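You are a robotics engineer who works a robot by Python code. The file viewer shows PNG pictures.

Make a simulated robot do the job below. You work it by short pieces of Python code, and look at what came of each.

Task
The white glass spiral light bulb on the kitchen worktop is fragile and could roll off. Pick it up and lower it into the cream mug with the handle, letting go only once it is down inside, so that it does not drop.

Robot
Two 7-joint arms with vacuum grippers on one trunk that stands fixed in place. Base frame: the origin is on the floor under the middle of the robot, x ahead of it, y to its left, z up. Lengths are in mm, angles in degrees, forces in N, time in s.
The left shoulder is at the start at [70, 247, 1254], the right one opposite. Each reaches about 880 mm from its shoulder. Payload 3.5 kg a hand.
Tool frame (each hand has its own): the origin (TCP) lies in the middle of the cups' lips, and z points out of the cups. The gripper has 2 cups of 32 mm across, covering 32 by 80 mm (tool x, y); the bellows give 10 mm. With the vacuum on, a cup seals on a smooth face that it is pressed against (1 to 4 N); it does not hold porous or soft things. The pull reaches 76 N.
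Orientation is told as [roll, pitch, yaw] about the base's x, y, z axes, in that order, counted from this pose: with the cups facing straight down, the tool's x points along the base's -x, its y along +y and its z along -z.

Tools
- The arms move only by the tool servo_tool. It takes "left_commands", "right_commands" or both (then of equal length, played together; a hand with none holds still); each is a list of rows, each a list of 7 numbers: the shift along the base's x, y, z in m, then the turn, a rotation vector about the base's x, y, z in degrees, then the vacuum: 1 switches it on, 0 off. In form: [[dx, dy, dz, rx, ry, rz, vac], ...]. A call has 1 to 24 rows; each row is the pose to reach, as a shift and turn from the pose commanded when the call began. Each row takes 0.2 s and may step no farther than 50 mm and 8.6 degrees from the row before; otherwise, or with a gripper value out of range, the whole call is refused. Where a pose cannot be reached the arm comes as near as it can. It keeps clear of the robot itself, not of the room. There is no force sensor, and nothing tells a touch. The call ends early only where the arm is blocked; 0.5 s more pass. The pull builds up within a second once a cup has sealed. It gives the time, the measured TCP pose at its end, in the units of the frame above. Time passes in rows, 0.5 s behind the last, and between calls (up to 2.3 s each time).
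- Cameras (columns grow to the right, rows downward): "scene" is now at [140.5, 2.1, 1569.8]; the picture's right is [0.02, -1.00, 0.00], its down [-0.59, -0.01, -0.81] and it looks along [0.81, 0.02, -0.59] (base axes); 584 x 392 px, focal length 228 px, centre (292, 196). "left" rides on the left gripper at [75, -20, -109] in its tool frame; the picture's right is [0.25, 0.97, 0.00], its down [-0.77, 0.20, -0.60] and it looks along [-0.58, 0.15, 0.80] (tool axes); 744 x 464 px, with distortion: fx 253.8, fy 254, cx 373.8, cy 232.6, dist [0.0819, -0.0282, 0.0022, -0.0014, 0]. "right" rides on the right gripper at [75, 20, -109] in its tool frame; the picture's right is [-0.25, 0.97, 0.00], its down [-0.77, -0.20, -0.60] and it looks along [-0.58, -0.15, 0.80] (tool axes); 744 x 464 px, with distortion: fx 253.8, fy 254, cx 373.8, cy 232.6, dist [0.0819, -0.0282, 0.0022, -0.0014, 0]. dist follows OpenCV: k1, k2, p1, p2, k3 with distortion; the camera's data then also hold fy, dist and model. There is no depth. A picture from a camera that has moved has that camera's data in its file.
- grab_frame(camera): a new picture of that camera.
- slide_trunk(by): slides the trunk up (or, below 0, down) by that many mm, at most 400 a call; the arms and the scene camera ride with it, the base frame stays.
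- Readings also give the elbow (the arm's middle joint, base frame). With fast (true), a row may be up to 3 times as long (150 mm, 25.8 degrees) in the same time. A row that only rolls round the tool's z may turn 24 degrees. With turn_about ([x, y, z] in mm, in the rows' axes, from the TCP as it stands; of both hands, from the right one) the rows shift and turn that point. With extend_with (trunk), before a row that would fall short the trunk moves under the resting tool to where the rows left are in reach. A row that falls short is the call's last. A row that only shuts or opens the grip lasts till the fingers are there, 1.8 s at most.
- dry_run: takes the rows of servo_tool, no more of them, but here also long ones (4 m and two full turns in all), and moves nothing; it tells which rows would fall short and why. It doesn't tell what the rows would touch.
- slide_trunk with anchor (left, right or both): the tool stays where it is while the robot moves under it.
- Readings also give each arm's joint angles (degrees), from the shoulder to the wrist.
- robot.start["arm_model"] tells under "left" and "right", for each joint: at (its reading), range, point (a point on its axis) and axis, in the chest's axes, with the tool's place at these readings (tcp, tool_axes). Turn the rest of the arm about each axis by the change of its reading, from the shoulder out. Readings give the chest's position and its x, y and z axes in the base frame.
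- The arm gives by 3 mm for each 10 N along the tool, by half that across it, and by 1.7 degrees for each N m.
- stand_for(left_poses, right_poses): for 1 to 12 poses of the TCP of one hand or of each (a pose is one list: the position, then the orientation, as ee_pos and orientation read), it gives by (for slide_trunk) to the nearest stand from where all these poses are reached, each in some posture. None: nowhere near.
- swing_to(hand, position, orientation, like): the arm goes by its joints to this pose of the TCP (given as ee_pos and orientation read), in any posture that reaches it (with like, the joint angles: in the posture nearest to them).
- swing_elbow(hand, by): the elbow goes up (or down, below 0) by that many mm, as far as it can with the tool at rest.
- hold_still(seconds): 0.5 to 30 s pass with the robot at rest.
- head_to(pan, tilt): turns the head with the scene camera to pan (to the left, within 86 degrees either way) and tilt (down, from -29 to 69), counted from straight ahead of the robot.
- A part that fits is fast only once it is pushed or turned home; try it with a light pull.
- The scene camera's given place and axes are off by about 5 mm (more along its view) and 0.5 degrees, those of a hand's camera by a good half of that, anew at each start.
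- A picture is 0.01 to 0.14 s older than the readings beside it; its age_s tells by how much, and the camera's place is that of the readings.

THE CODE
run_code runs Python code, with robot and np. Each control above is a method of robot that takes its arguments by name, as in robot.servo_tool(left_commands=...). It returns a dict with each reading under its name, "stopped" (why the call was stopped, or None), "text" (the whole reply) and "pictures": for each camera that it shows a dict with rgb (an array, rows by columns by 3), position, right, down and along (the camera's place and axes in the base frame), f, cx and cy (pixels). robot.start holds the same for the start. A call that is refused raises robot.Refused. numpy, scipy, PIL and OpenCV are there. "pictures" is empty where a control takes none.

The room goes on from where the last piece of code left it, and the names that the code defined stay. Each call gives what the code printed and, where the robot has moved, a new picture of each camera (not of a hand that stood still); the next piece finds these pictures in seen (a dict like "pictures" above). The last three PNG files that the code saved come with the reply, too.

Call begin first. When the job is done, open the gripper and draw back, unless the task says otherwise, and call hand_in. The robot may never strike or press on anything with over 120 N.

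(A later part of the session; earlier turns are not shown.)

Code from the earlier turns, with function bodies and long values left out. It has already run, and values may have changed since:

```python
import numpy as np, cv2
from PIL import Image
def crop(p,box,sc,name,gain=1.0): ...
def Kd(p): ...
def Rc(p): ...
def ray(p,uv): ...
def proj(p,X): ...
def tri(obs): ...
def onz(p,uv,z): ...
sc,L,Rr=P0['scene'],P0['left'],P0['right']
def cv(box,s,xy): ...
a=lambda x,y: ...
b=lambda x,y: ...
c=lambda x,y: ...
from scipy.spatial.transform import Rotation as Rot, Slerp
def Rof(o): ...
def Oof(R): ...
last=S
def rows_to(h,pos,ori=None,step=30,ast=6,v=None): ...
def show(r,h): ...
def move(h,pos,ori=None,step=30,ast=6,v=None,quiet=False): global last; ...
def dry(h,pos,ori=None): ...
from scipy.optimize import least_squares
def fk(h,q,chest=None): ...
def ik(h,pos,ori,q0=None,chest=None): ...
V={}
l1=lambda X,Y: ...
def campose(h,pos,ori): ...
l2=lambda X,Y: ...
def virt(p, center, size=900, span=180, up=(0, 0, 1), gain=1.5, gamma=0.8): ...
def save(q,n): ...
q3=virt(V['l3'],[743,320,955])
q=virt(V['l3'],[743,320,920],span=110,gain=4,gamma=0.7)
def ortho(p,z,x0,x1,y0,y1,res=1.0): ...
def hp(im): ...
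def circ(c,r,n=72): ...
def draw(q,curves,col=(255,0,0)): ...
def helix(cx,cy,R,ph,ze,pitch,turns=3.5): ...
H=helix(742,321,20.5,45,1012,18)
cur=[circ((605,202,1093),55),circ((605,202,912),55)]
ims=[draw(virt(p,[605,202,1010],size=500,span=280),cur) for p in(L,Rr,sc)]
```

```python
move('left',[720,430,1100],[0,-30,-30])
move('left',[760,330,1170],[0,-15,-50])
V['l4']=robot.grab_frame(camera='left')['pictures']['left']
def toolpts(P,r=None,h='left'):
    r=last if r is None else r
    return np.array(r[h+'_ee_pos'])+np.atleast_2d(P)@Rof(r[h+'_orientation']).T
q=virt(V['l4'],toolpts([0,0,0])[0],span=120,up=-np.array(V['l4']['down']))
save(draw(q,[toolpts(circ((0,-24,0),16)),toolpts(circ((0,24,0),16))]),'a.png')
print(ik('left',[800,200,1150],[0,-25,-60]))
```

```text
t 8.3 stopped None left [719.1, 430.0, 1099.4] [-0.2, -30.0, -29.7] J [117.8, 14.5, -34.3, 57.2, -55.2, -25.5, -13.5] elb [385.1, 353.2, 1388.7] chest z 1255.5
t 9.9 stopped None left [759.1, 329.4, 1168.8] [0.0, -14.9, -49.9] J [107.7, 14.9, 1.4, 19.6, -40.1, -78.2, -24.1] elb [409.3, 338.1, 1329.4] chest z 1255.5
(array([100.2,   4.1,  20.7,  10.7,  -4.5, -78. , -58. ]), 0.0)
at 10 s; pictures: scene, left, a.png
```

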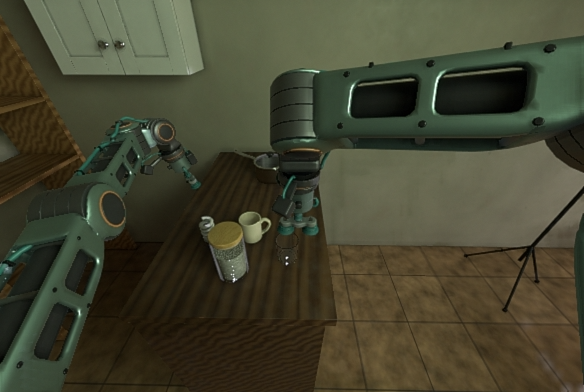

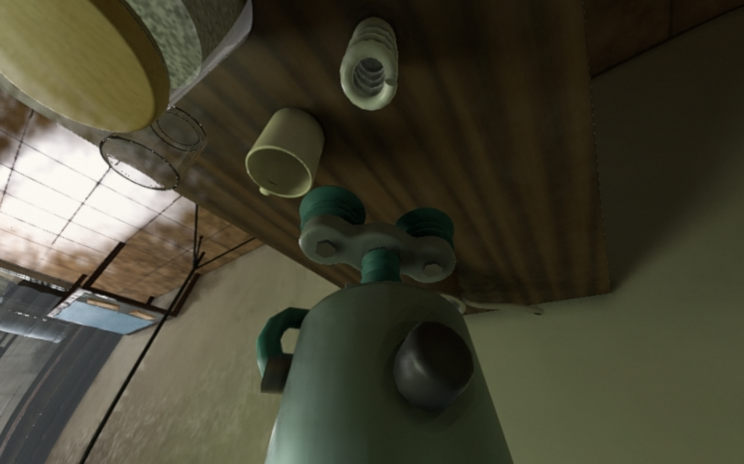

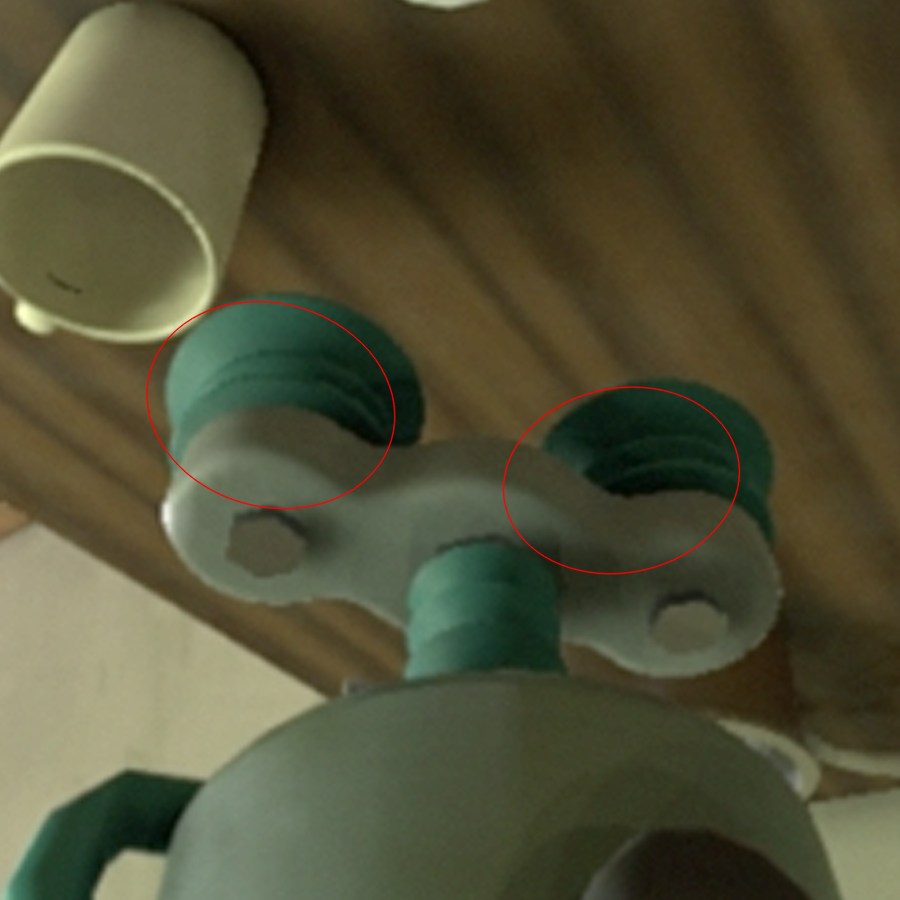

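```python
RD={}
def grab(k,h='left'):
    g=robot.grab_frame(camera=h);V[k]=g['pictures'][h];return V[k]
move('left',[730,250,1160],[0,0,-90]);grab('l5')
move('left',[715,140,1160],[0,0,-150]);grab('l6')
save(V['l5'],'a.png')
save(virt(V['l6'],[767,166,960],span=170,up=(1,0,0)),'b.png')
```

```text
t 12.2 stopped None left [728.9, 250.5, 1160.1] [0.2, -0.2, -89.8] J [107.4, 5.0, -3.9, 19.1, -52.1, -86.9, -43.8] elb [419.6, 278.7, 1331.1] chest z 1253.3
t 14.9 stopped None left [714.6, 139.4, 1158.0] [0.0, 0.1, -150.0] J [105.6, -3.7, 0.0, 16.0, -58.5, -88.9, -88.0] elb [423.0, 223.4, 1320.8] chest z 1255.2
at 15 s; pictures: scene, left, a.png, b.png
```

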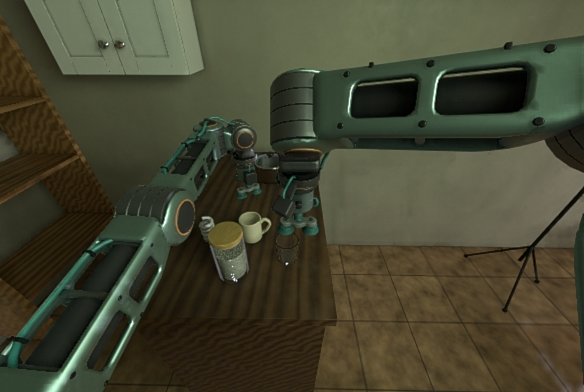

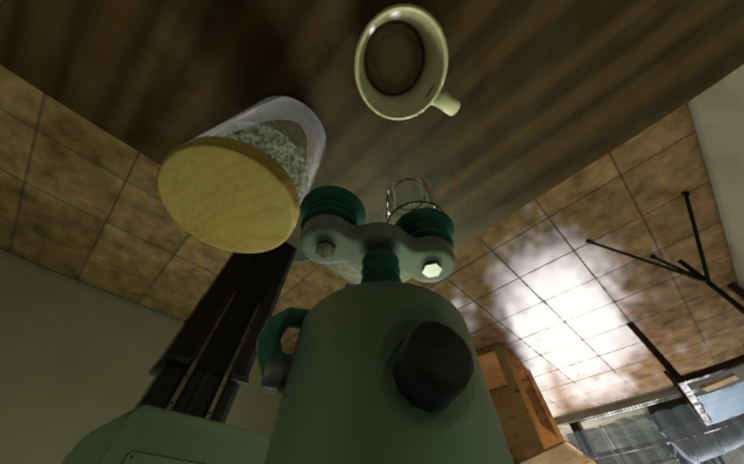

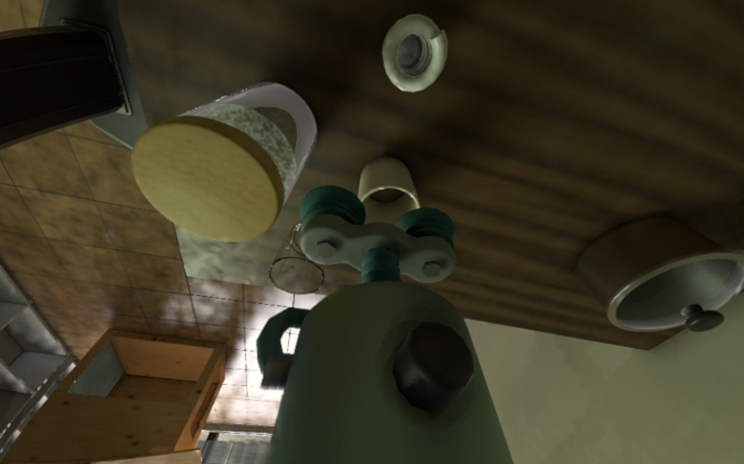

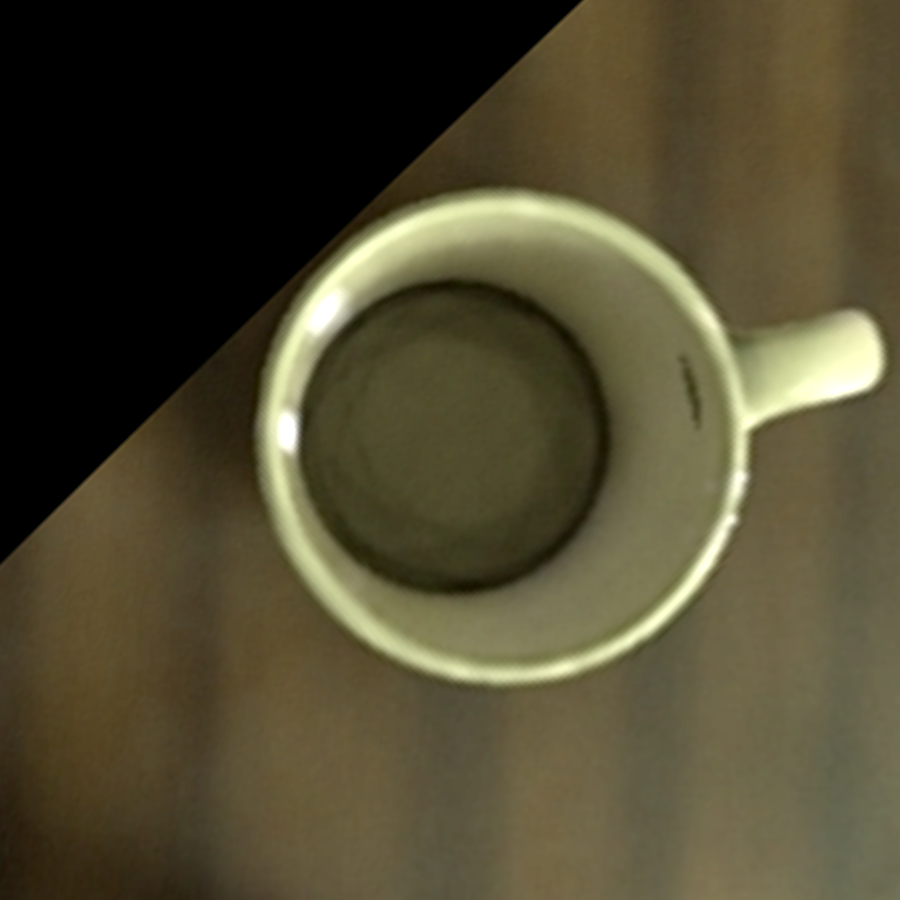

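```python
Q={}
Q['b4']=virt(V['l4'],[743,321,1000],size=600,span=90)
Q['b5']=virt(V['l5'],[743,321,1000],size=600,span=90,up=(1,0,0))
Q['b1']=virt(V['l1'],[743,321,1000],size=600,span=90)
save(np.hstack([Q[k]['rgb'] for k in('b1','b4','b5')]),'a.png')
for k in '1456':
    Q['m'+k]=virt(V['l'+k],[767,166,1005],size=600,span=130,up=(0,0,1) if k!='6' else (1,0,0))
save(np.vstack([np.hstack([Q['m1']['rgb'],Q['m4']['rgb']]),np.hstack([Q['m5']['rgb'],Q['m6']['rgb']])]),'b.png')
```

```text
at 15 s; pictures: a.png, b.png
```

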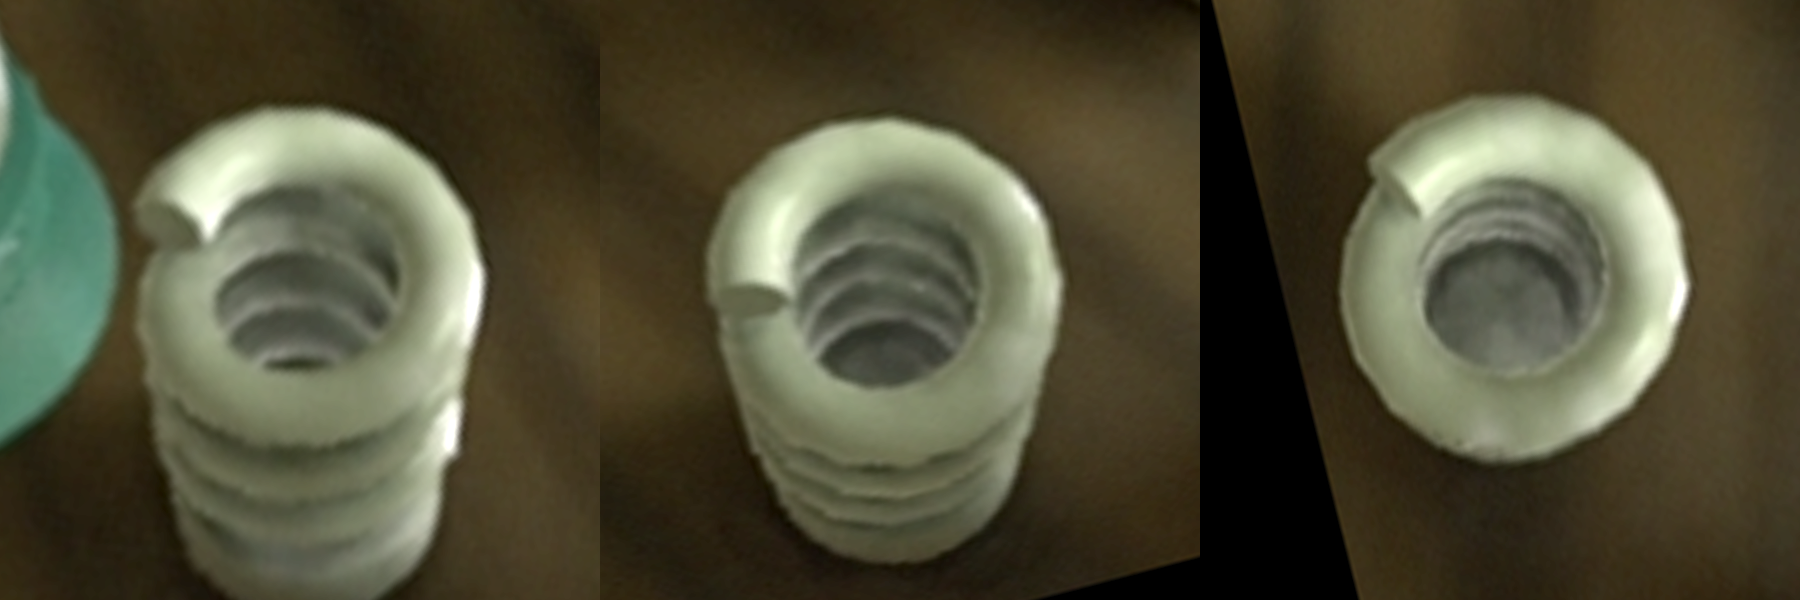

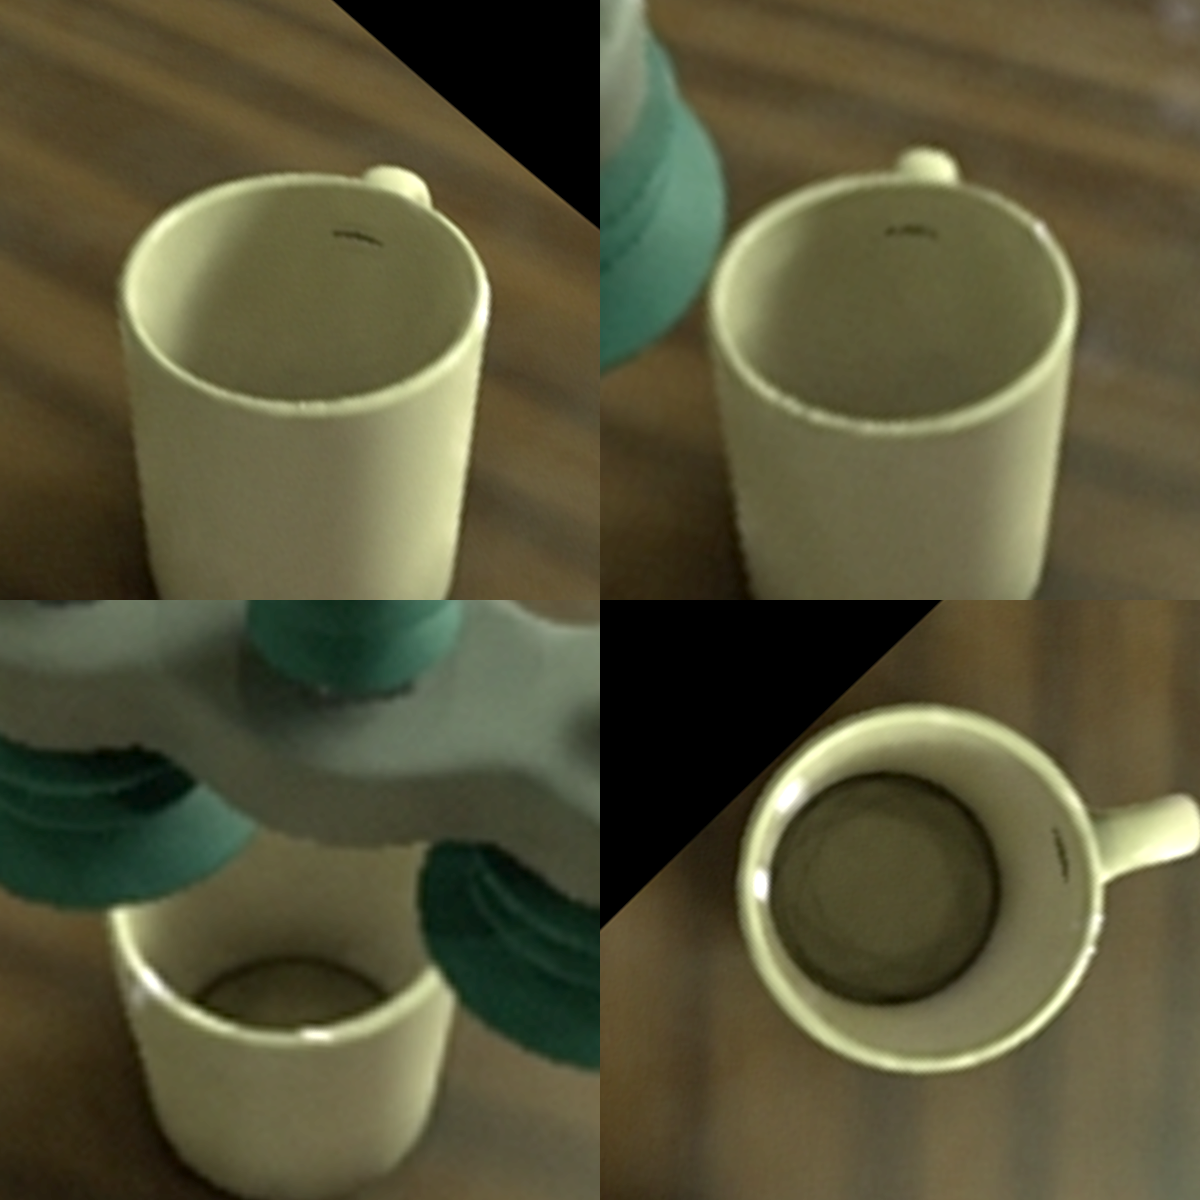

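```python
def raw(q,p,uv):
    o,v=ray(q,uv);return proj(p,o+200*v)[0]
def corr(p,x):
    R=Rc(p);d=dict(p);d['position']=np.array(p['position'])+R.T@x[:3]
    R2=Rot.from_rotvec(x[3:6],degrees=True).as_matrix()@R
    d['right'],d['down'],d['along']=R2;return d
endobs=[(V['l1'],raw(Q['b1'],V['l1'],(172,222))),(V['l2'],l2(573,927)[1]),(V['l3'],raw(q3,V['l3'],(339,149))),(V['l4'],raw(Q['b4'],V['l4'],(152,299))),(V['l5'],raw(Q['b5'],V['l5'],(196,188))),(L,b(833,720)[1])]
rim={'1':[(126,292),(160,222),(300,179),(440,218),(483,298),(440,366),(305,408),(180,372)],
     '4':[(117,305),(170,222),(270,182),(440,232),(471,300),(420,388),(290,429),(195,407)],
     '5':[(120,320),(150,378),(230,427),(312,435),(400,404)],
     '6':[(145,290),(190,180),(320,112),(440,163),(499,290),(470,385),(325,466),(205,420)]}
floor={'5':[(205,398),(245,367),(293,358),(345,370),(382,396)],'6':[(283,174),(365,205),(399,288),(365,370),(285,402),(200,367),(200,207)]}
mark={'1':(357,237),'4':(312,230),'6':(461,254)}
rimo=[(V['l'+k],raw(Q['m'+k],V['l'+k],u)) for k in rim for u in rim[k]]
flo=[(V['l'+k],raw(Q['m'+k],V['l'+k],u)) for k in floor for u in floor[k]]
mko=[(V['l'+k],raw(Q['m'+k],V['l'+k],mark[k])) for k in mark]
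# cup lip outline, in view l4
q_c=virt(V['l4'],np.array([759.1,329.4,1168.8]),span=120,up=-np.array(V['l4']['down']))
T4=(np.array([759.1,329.4,1168.8]),Rof([0,-14.9,-49.9]))
cupo=[(-24,raw(q_c,V['l4'],u)) for u in[(166,385),(200,320),(285,293),(375,325),(424,410)]]+[(24,raw(q_c,V['l4'],u)) for u in[(548,440),(590,398),(665,378),(740,403),(774,470)]]
def ptres(p,uv,X):
    o,v=ray(p,uv);d=X-o;return d-v*(d@v)
def cres(p,uv,C):
    o,v=ray(p,uv);d=C-o;e=d-np.outer(d@v,v);n=np.linalg.norm(e,axis=1);i=n.argmin()
    t=C[(i+1)%len(C)]-C[i-1];m=np.cross(t,v);m/=np.linalg.norm(m);return e[i]@m
def res(x,usecup=1):
    r=[]
    for p,u in endobs: r+=list(ptres(corr(p,x),u,x[6:9])/.6)
    for p,u in mko: r+=list(ptres(corr(p,x),u,x[9:12])/.8)
    C=circ(x[12:15],x[15],721)[:-1];F=circ([x[12],x[13],x[16]],x[17],721)[:-1]
    for p,u in rimo: r.append(cres(corr(p,x),u,C)/.7)
    for p,u in flo: r.append(cres(corr(p,x),u,F)/.7)
    for y,u in cupo: r.append(usecup*cres(corr(V['l4'],x),u,T4[0]+circ((0,y,0),16,721)[:-1]@T4[1].T)/.5)
    return np.r_[r,x[:3]/3,x[3:6]/.3]
x0=np.r_[np.zeros(6),756,336,1012,775,130,990,767,166,1008,38,920,32]
for uc in(0,1):
    s=least_squares(res,x0,args=(uc,));print(s.x.round(2),np.sqrt(np.mean(s.fun**2)).round(2))
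XC=s.x[:6]
print(np.sqrt(np.diag(np.linalg.inv(s.jac.T@s.jac))).round(2))
```

```text
[-4.18000e+00 -4.20000e+00  5.02000e+00  1.10000e-01 -3.50000e-01
 -1.30000e-01  7.55190e+02  3.34870e+02  1.00923e+03  7.76180e+02
  1.29720e+02  9.87850e+02  7.67880e+02  1.62690e+02  1.00087e+03
  3.77900e+01  9.11900e+02  3.32000e+01] 0.78
[-4.26000e+00  5.80000e-01  2.44000e+00 -1.80000e-01 -2.30000e-01
 -3.20000e-01  7.55500e+02  3.34060e+02  1.01275e+03  7.75660e+02
  1.29290e+02  9.91900e+02  7.67440e+02  1.62220e+02  1.00515e+03
  3.77200e+01  9.16050e+02  3.32600e+01] 0.99
[0.34 0.32 0.54 0.09 0.1  0.11 0.42 0.44 0.59 0.7  1.09 1.63 0.39 0.5
 0.99 0.18 1.68 0.36]
at 15 s; pictures: none, as the robot has not moved
```

```python
C=lambda k:corr(V[k] if isinstance(k,str) else k,XC)
H=helix(741.5,319.5,20.2,46,1012.7,18)
cur=[H,circ((741.5,319.5,912),12),circ((741.5,319.5,928),23.5),circ((741.5,319.5,945),23.5)]
ims=[draw(virt(C(k),[742,320,965],size=600,span=140,up=(0,0,1) if k!='l5' else (1,0,0)),cur) for k in('l1','l2','l3','l4','l5')]
save(np.vstack([np.hstack(ims[:3]),np.hstack(ims[3:]+[ims[0]*0])]),'a.png')
cur=[circ((767.4,162.2,1005.5),39),circ((767.4,162.2,914),37)]
ims=[draw(virt(C(k),[767,162,960],size=500,span=150),cur) for k in('l1','l2','l3')]
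save(np.hstack(ims),'b.png')
```

```text
at 15 s; pictures: a.png, b.png
```

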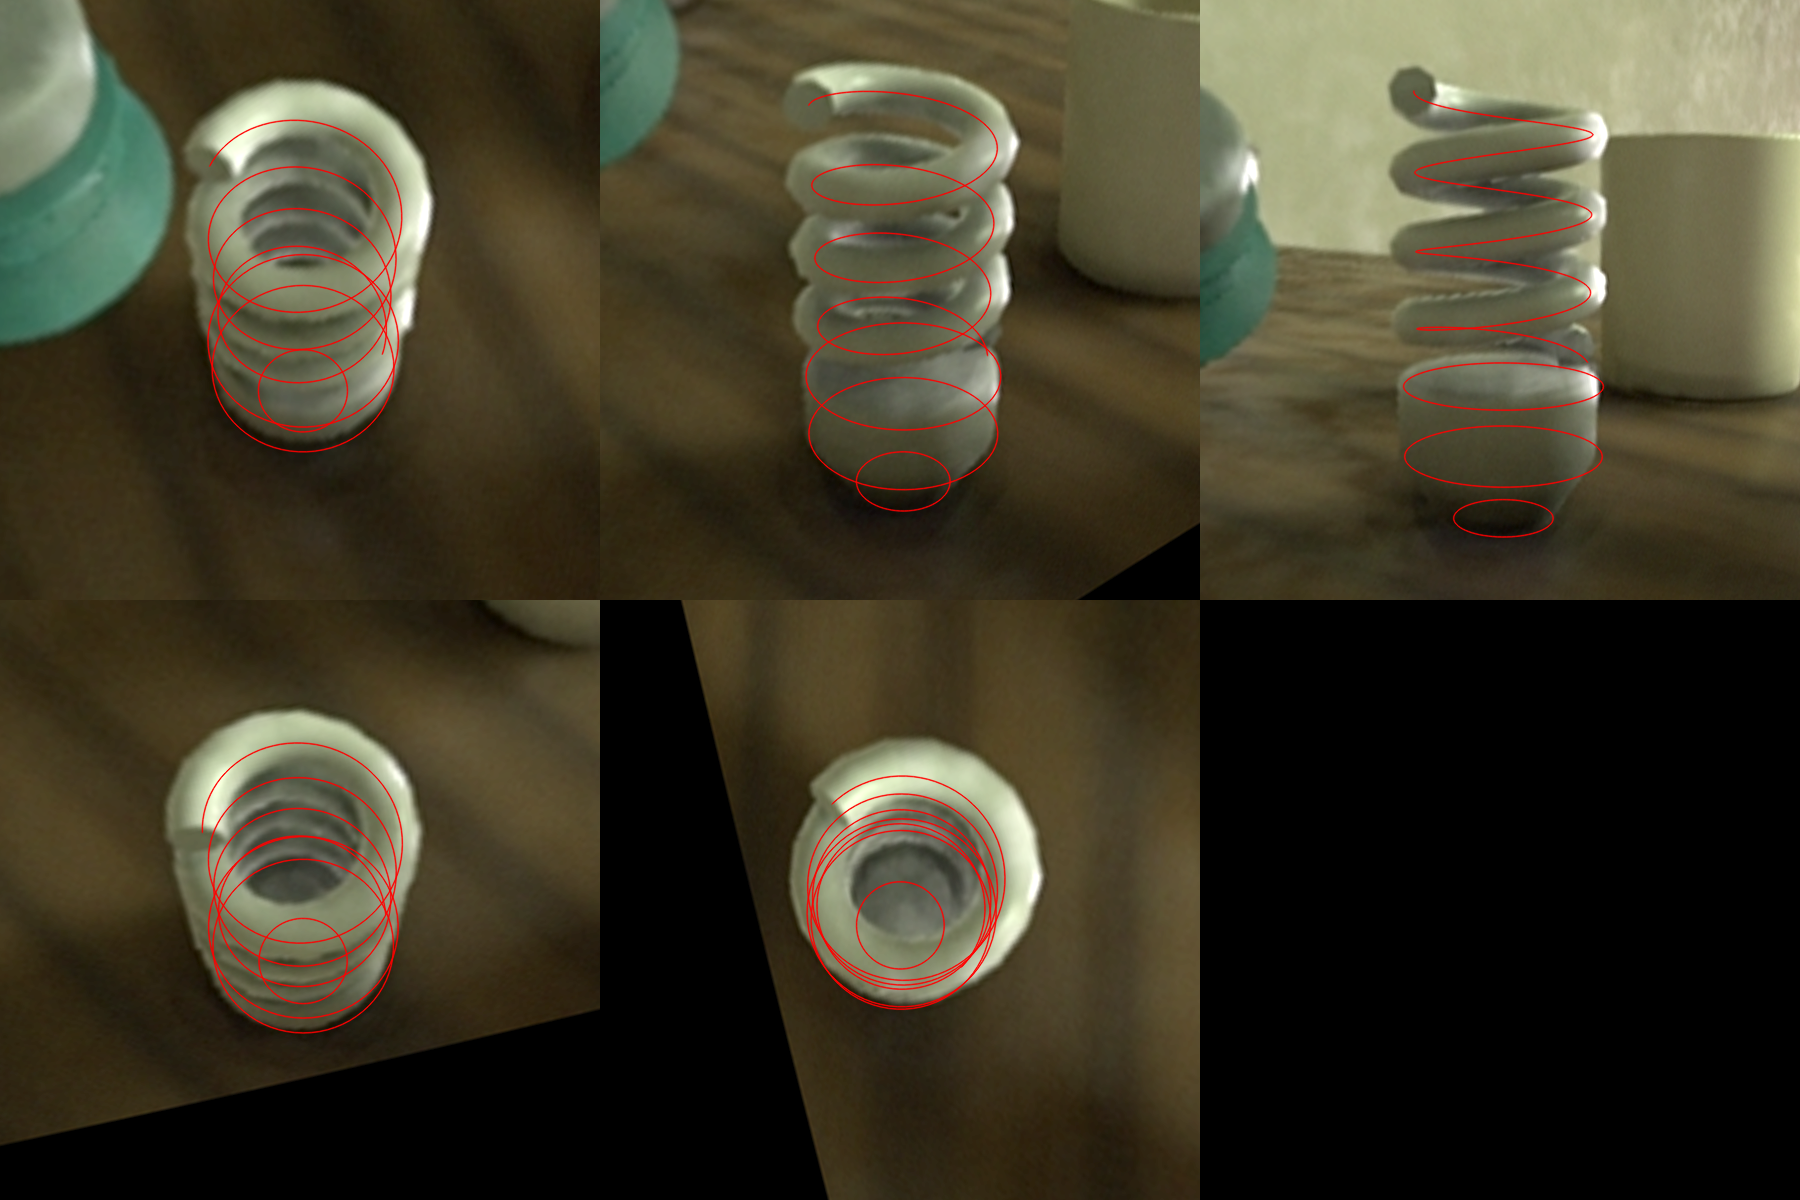

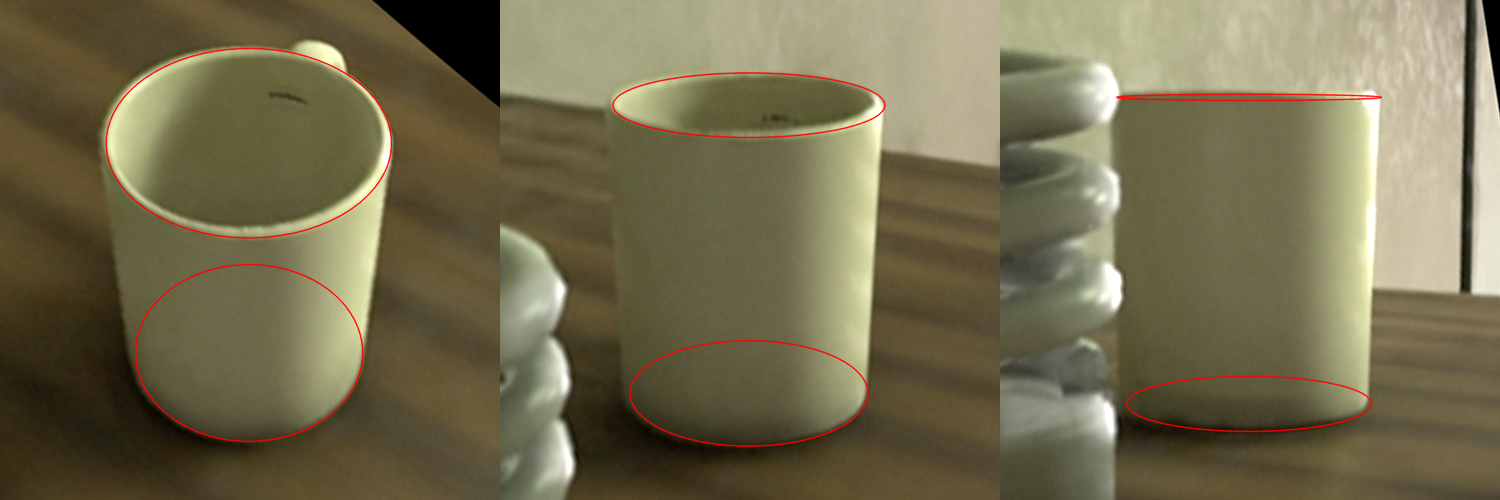

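```python
def Rtool(n,az):
    z=np.array(n,float);z/=np.linalg.norm(z)
    y=np.array([np.cos(np.radians(az)),np.sin(np.radians(az)),0]);y[2]=-(y[:2]@z[:2])/z[2];y/=np.linalg.norm(y)
    return np.c_[np.cross(y,z),y,z]
RG=Rtool([.242,.077,-1],35);nG=RG[:,2];print(Oof(RG))
cupA=np.array([0,-24.,0])
def tcp_for(cup,R): return np.array(cup,float)-R@cupA
B=np.array([743.5,318,1013.5])
for cup in (B,B+[0,0,120],[767.4,162.2,1135],[767.4,162.2,1017]):
    print(tcp_for(cup,RG).round(),ik('left',tcp_for(cup,RG),RG,q0=[105,0,0,30,-20,-75,-40]))
move('left',[730,260,1160],[0,0,-90])
move('left',tcp_for(B-nG*110,RG),RG)
move('left',tcp_for(B-nG*45,RG),RG,step=15)
def look(k,center=None,span=130,H=None,extra=[]):
    grab(k);RD[k]=last
    cen=B+[0,0,-20] if center is None else center
    q=virt(C(k),cen,size=800,span=span)
    im=draw(q,[toolpts(circ((0,-24,0),16)),toolpts(circ((0,24,0),16))],(0,255,255))
    q2=dict(q);q2['rgb']=im
    im=draw(q2,([] if H is None else [H])+extra)
    save(np.hstack([q['rgb'],im]),'a.png');return q
H=helix(743.5,318,20.2,50,1012.7,18)
q=look('h45',H=H)
```

```text
[ 13.66116794  -4.09066971 -55.99331708]
[ 763.  331. 1019.] (array([108.3,   2. , -16. ,  48.3, -16.4, -45.2, -47.5]), 0.0)
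[ 763.  331. 1139.] (array([118.3,   2.5, -16.4,  46.9, -20. , -56.2, -45.7]), 0.0)
[ 787.  176. 1141.] (array([111. ,  -8.1,  -9.1,  31. , -14.5, -66.3, -35.8]), 0.0)
[ 787.  176. 1023.] (array([102. ,  -9.3, -10.9,  33.3, -11.3, -55.2, -37.2]), 0.0)
t 17.6 stopped None left [728.5, 259.7, 1158.0] [-0.1, 0.1, -89.9] J [109.2, 5.0, -6.2, 22.9, -48.9, -84.6, -47.9] elb [413.9, 282.3, 1342.3] chest z 1254.5
t 19.5 stopped None left [735.7, 323.1, 1124.2] [13.6, -4.0, -56.0] J [113.5, -5.5, -48.4, 45.9, -61.7, -37.8, -12.7] elb [406.0, 237.4, 1375.6] chest z 1253.9
t 20.9 stopped None left [751.0, 328.2, 1062.5] [13.6, -3.9, -56.1] J [106.4, -3.3, -46.3, 40.6, -56.7, -36.9, -13.6] elb [418.1, 247.4, 1336.1] chest z 1253.9
at 21 s; pictures: scene, left, a.png
```

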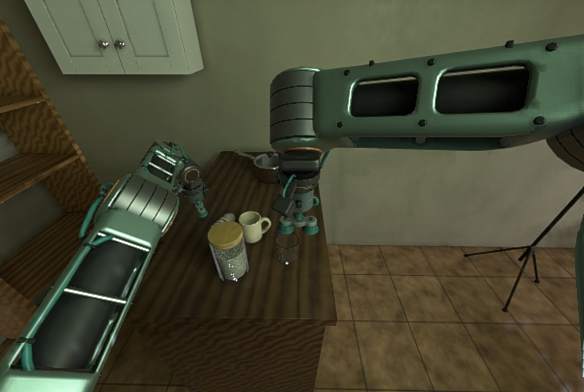

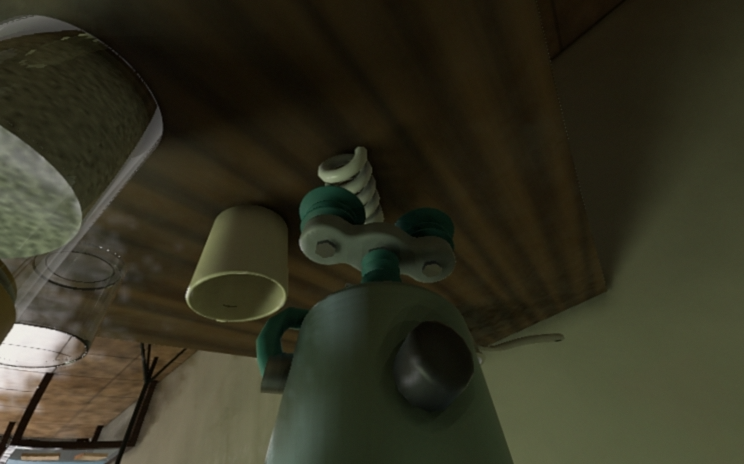

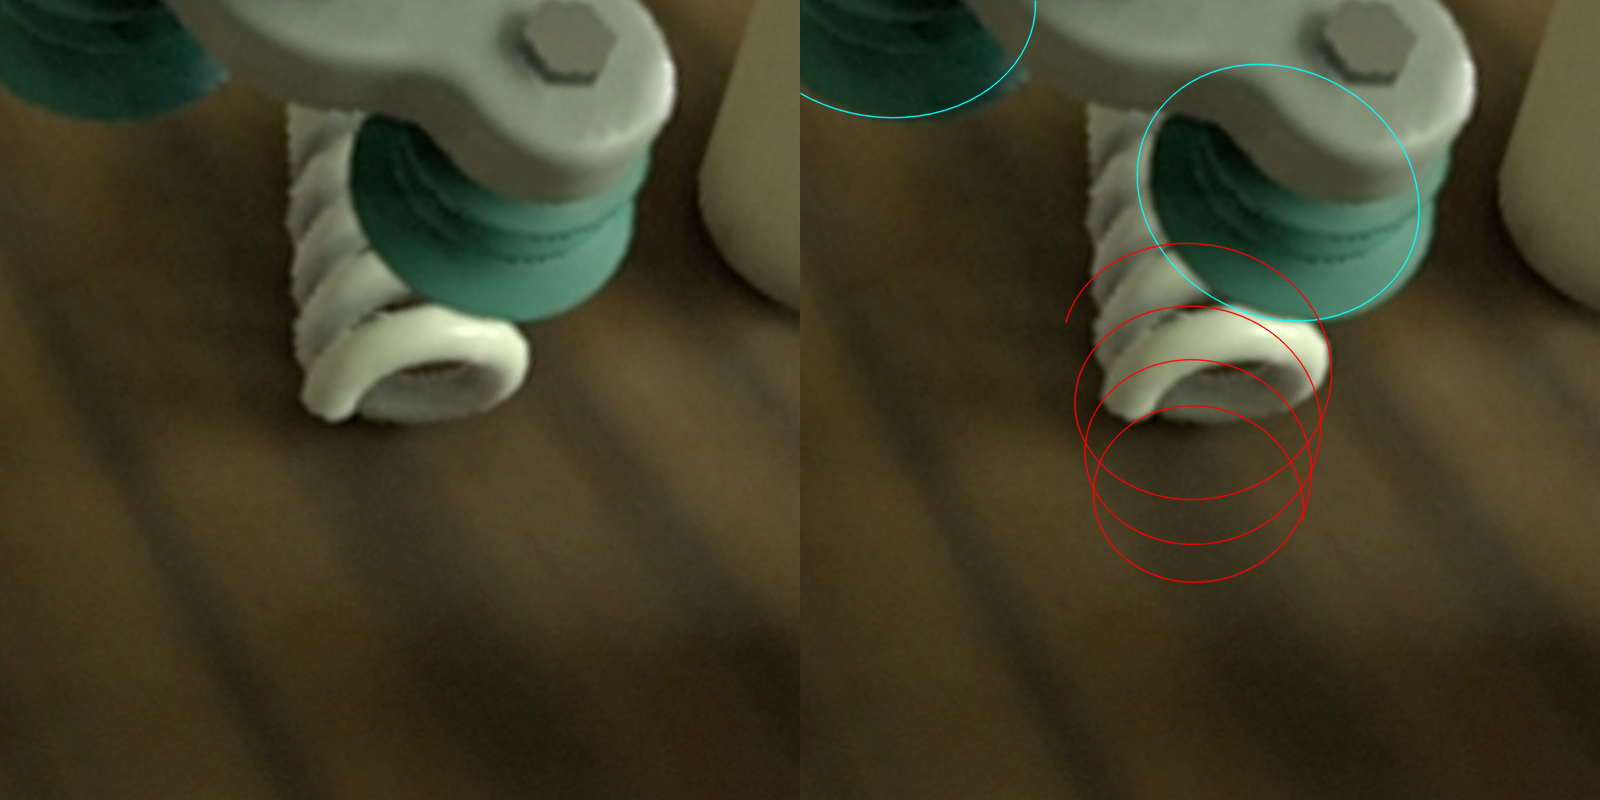

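```python
move('left',[745,335,1110],[0,0,-70],step=40)
grab('f1')
r=robot.hold_still(seconds=1.0)
grab('f2')
save(np.hstack([virt(C(k),[775,280,935],size=800,span=220)['rgb'] for k in('f1','f2')]),'a.png')
```

```text
t 23.1 stopped None left [744.4, 334.6, 1107.5] [-0.1, 0.0, -70.0] J [101.8, 10.5, -5.0, 16.1, -33.5, -84.8, -47.9] elb [418.9, 314.7, 1298.0] chest z 1253.8
at 24 s; pictures: scene, left, a.png
```

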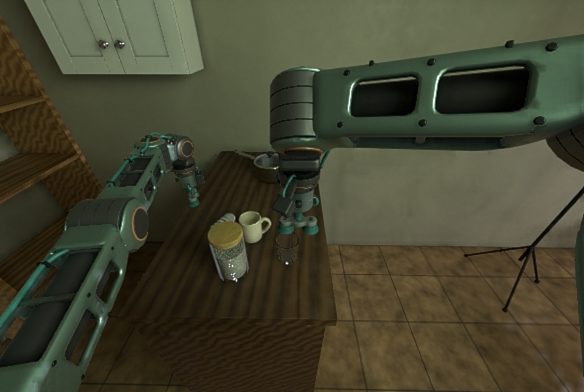

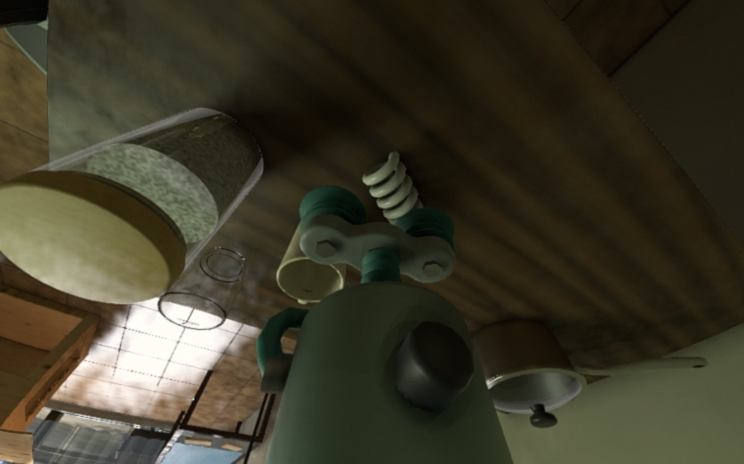

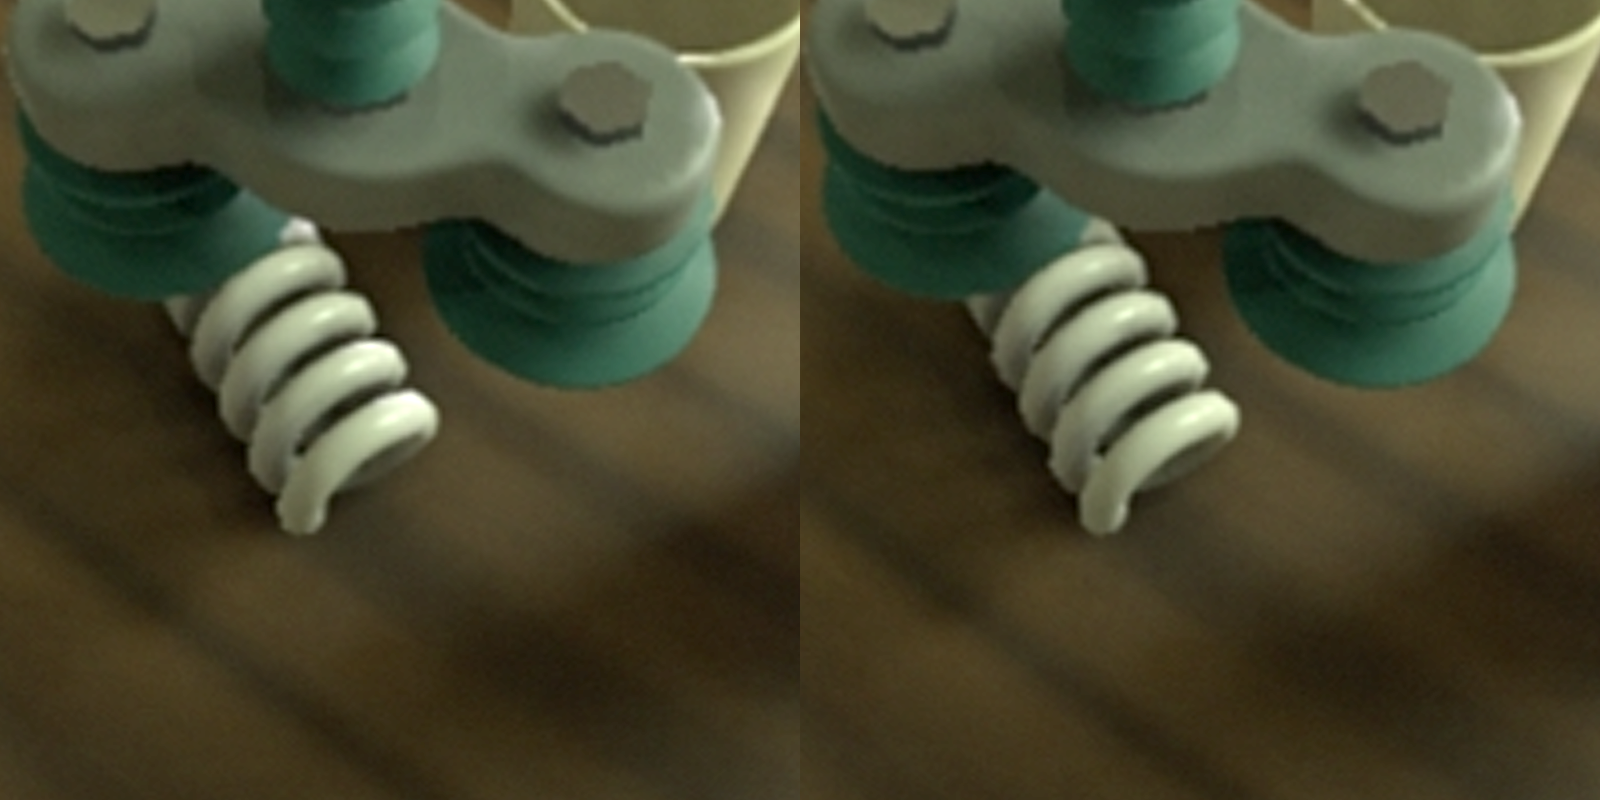

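```python
move('left',[765,215,1110],[0,-5,-80]);grab('f3')
move('left',[760,410,1040],[0,-25,-20],step=25);grab('f4')
save(np.hstack([virt(C(k),[790,290,935],size=800,span=200)['rgb'] for k in('f3','f4')]),'a.png')
save(V['f3'],'b.png')
```

```text
t 25.7 stopped None left [763.5, 215.0, 1109.1] [0.1, -5.1, -79.9] J [98.9, 0.6, 4.1, 11.4, -13.9, -86.4, -66.0] elb [428.7, 249.4, 1280.7] chest z 1257.1
t 28.3 stopped None left [758.2, 409.3, 1038.0] [-0.2, -25.3, -19.7] J [113.4, 21.7, 3.2, 54.4, -6.2, -38.1, -36.0] elb [389.2, 378.8, 1360.1] chest z 1254.5
at 28 s; pictures: scene, left, a.png, b.png
```

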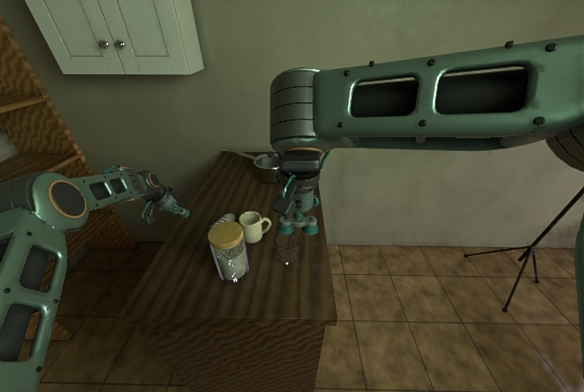

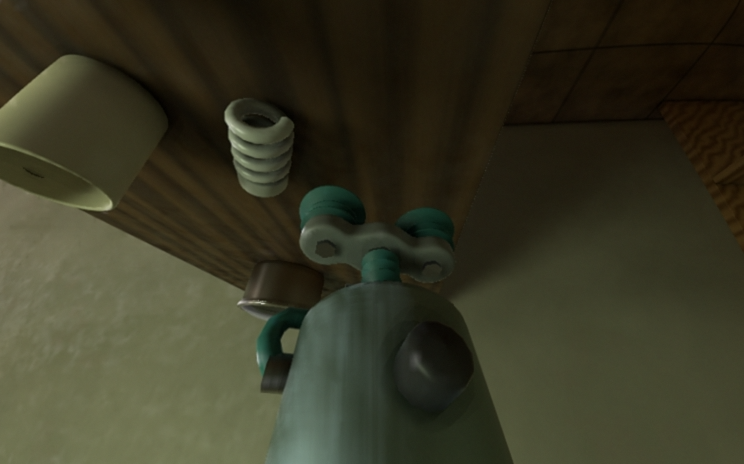

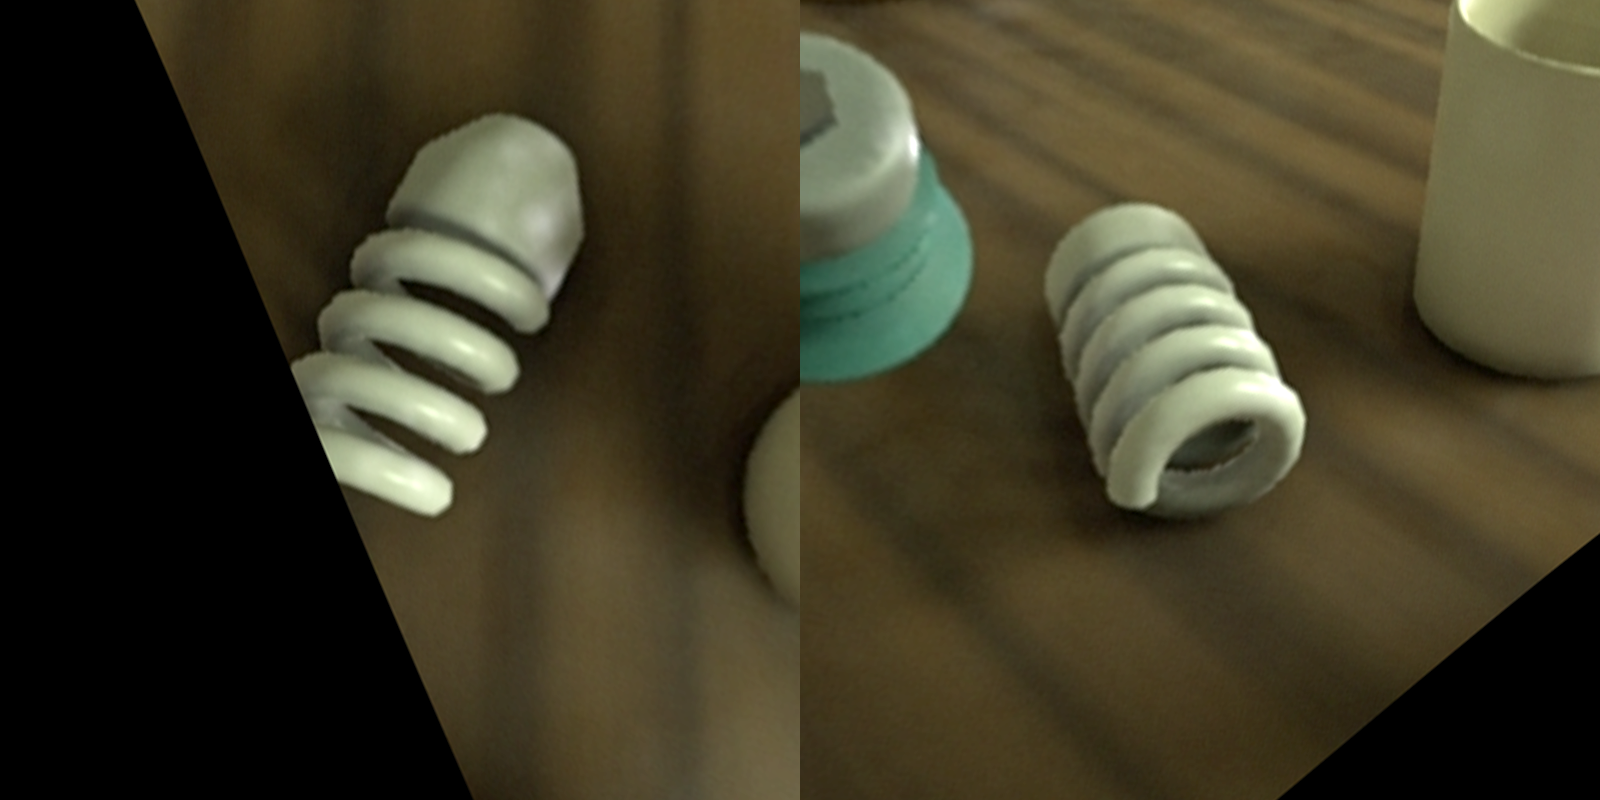

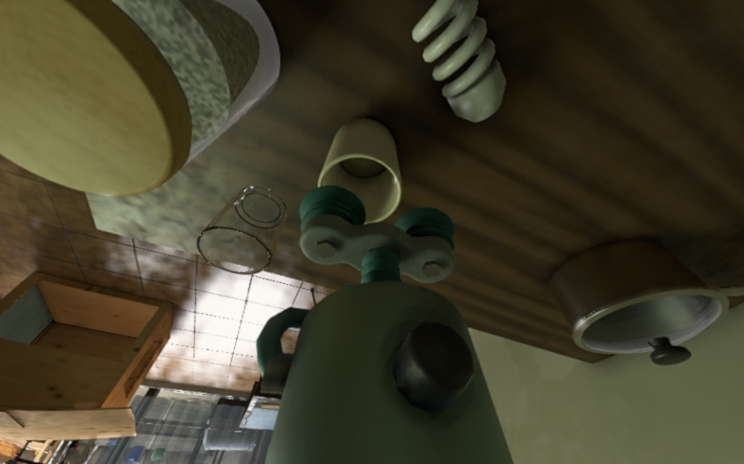

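```python
from scipy.optimize import minimize
SH=dict(R=20.4,r=5.6,pitch=17.8,he=100.7,turns=3.55)
prof=[(0,11.5),(17,23.3),(35,23.3),(37,19)]
def bulb_frame(x):
    # x: centre (50 mm above the foot), azimuth and elevation of foot->top axis, roll
    az,el,ro=np.radians(x[3:6]);a_=np.array([np.cos(el)*np.cos(az),np.cos(el)*np.sin(az),np.sin(el)])
    e1=np.array([-np.sin(az),np.cos(az),0]);e2=np.cross(a_,e1)
    u=np.cos(ro)*e1+np.sin(ro)*e2
    R=np.c_[u,np.cross(a_,u),a_];return np.array(x[:3])-50*a_,R
def hel_local(n=140):
    t=np.linspace(0.03,SH['turns'],n);return np.c_[SH['R']*np.cos(-2*np.pi*t),SH['R']*np.sin(-2*np.pi*t),SH['he']-SH['pitch']*t]
hous=np.vstack([circ((0,0,h),r,24) for h,r in prof])
def pin(q,X):
    c_=(X-q['position'])@Rc(q).T;return c_[:,:2]/c_[:,2:]*q['f']+[q['cx'],q['cy']],c_[:,2]
def render(q,o,R):
    im=np.zeros(q['rgb'].shape[:2],np.uint8)
    uv,d=pin(q,o+hel_local()@R.T)
    for (u,v),dd in zip(uv,d): cv2.circle(im,(int(u*16),int(v*16)),int(SH['r']*q['f']/dd*16),255,-1,cv2.LINE_AA,4)
    uv,d=pin(q,o+hous@R.T);cv2.fillConvexPoly(im,cv2.convexHull((uv*16).astype(np.int32)),255,cv2.LINE_AA,4)
    return im
def outline(q,o,R,col=(255,0,0)):
    m=render(q,o,R);im=q['rgb'].copy();cs,_=cv2.findContours((m>127).astype(np.uint8),cv2.RETR_LIST,cv2.CHAIN_APPROX_NONE)
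    cv2.drawContours(im,cs,-1,col,1);return im
# static gripper mask of the left camera
gm=np.zeros((464,744),np.uint8)
cv2.fillPoly(gm,[np.array([(297,205),(303,192),(318,183),(340,183),(358,192),(368,206),(367,220),(394,220),(402,209),(425,204),(446,209),(456,222),(458,270),(440,295),(480,350),(520,464),(250,464),(250,330),(290,300),(330,280),(297,255)])],255)
def maskview(k,cen,size=400,span=170,up=(0,0,1)):
    p=C(k);q=virt(p,cen,size=size,span=span,gain=1,gamma=1,up=up)
    p2=dict(p);p2['rgb']=np.dstack([255-gm]*3);q['valid']=virt(p2,cen,size=size,span=span,gain=1,gamma=1,up=up)['rgb'][...,0]>250
    f=cv2.GaussianBlur(q['rgb'].astype(np.float32),(0,0),1.0)
    q['m']=np.clip(((f[...,1]+f[...,2])/(2*f[...,0]+3)-0.70)/0.12,0,1)
    q['rgb']=virt(p,cen,size=size,span=span,up=up)['rgb'];return q
MV=[maskview(k,[805,290,938]) for k in('f3','f4','f2')]
def cost(x,MV):
    o,R=bulb_frame(x);return sum((((render(q,o,R)/255.-q['m'])**2)*q['valid']).sum() for q in MV)
best=None
for ro in(-90,-130,180,-40):
    x0=np.array([810,288,938,150,0,ro],float)
    s_=minimize(cost,x0,args=(MV,),method='Nelder-Mead',options=dict(initial_simplex=np.vstack([x0,x0+np.diag([6,6,4,5,3,25])]),maxfev=600,xatol=.05,fatol=1))
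    print(s_.x.round(1),round(s_.fun))
    if best is None or s_.fun<best.fun: best=s_
XB=best.x;o,R=bulb_frame(XB);print(o,o+106*R[:,2])
save(np.vstack([np.hstack([outline(q,o,R) for q in MV]),np.hstack([np.dstack([(q['m']*q['valid']*255).astype(np.uint8)]*3) for q in MV])]),'a.png')
```

```text
[ 814.2  280.9  935.8  152.9   -2.4 -188. ] 4881
[ 813.4  281.2  936.2  152.8   -2.4 -175.3] 4822
[813.6 281.2 935.7 153.1  -2.  182.9] 4821
[ 813.5  281.3  936.1  153.    -2.1 -176.2] 4815
[857.98812143 258.59711827 937.97511508] [763.58120811 306.63754159 934.04415547]
at 28 s; pictures: a.png
```

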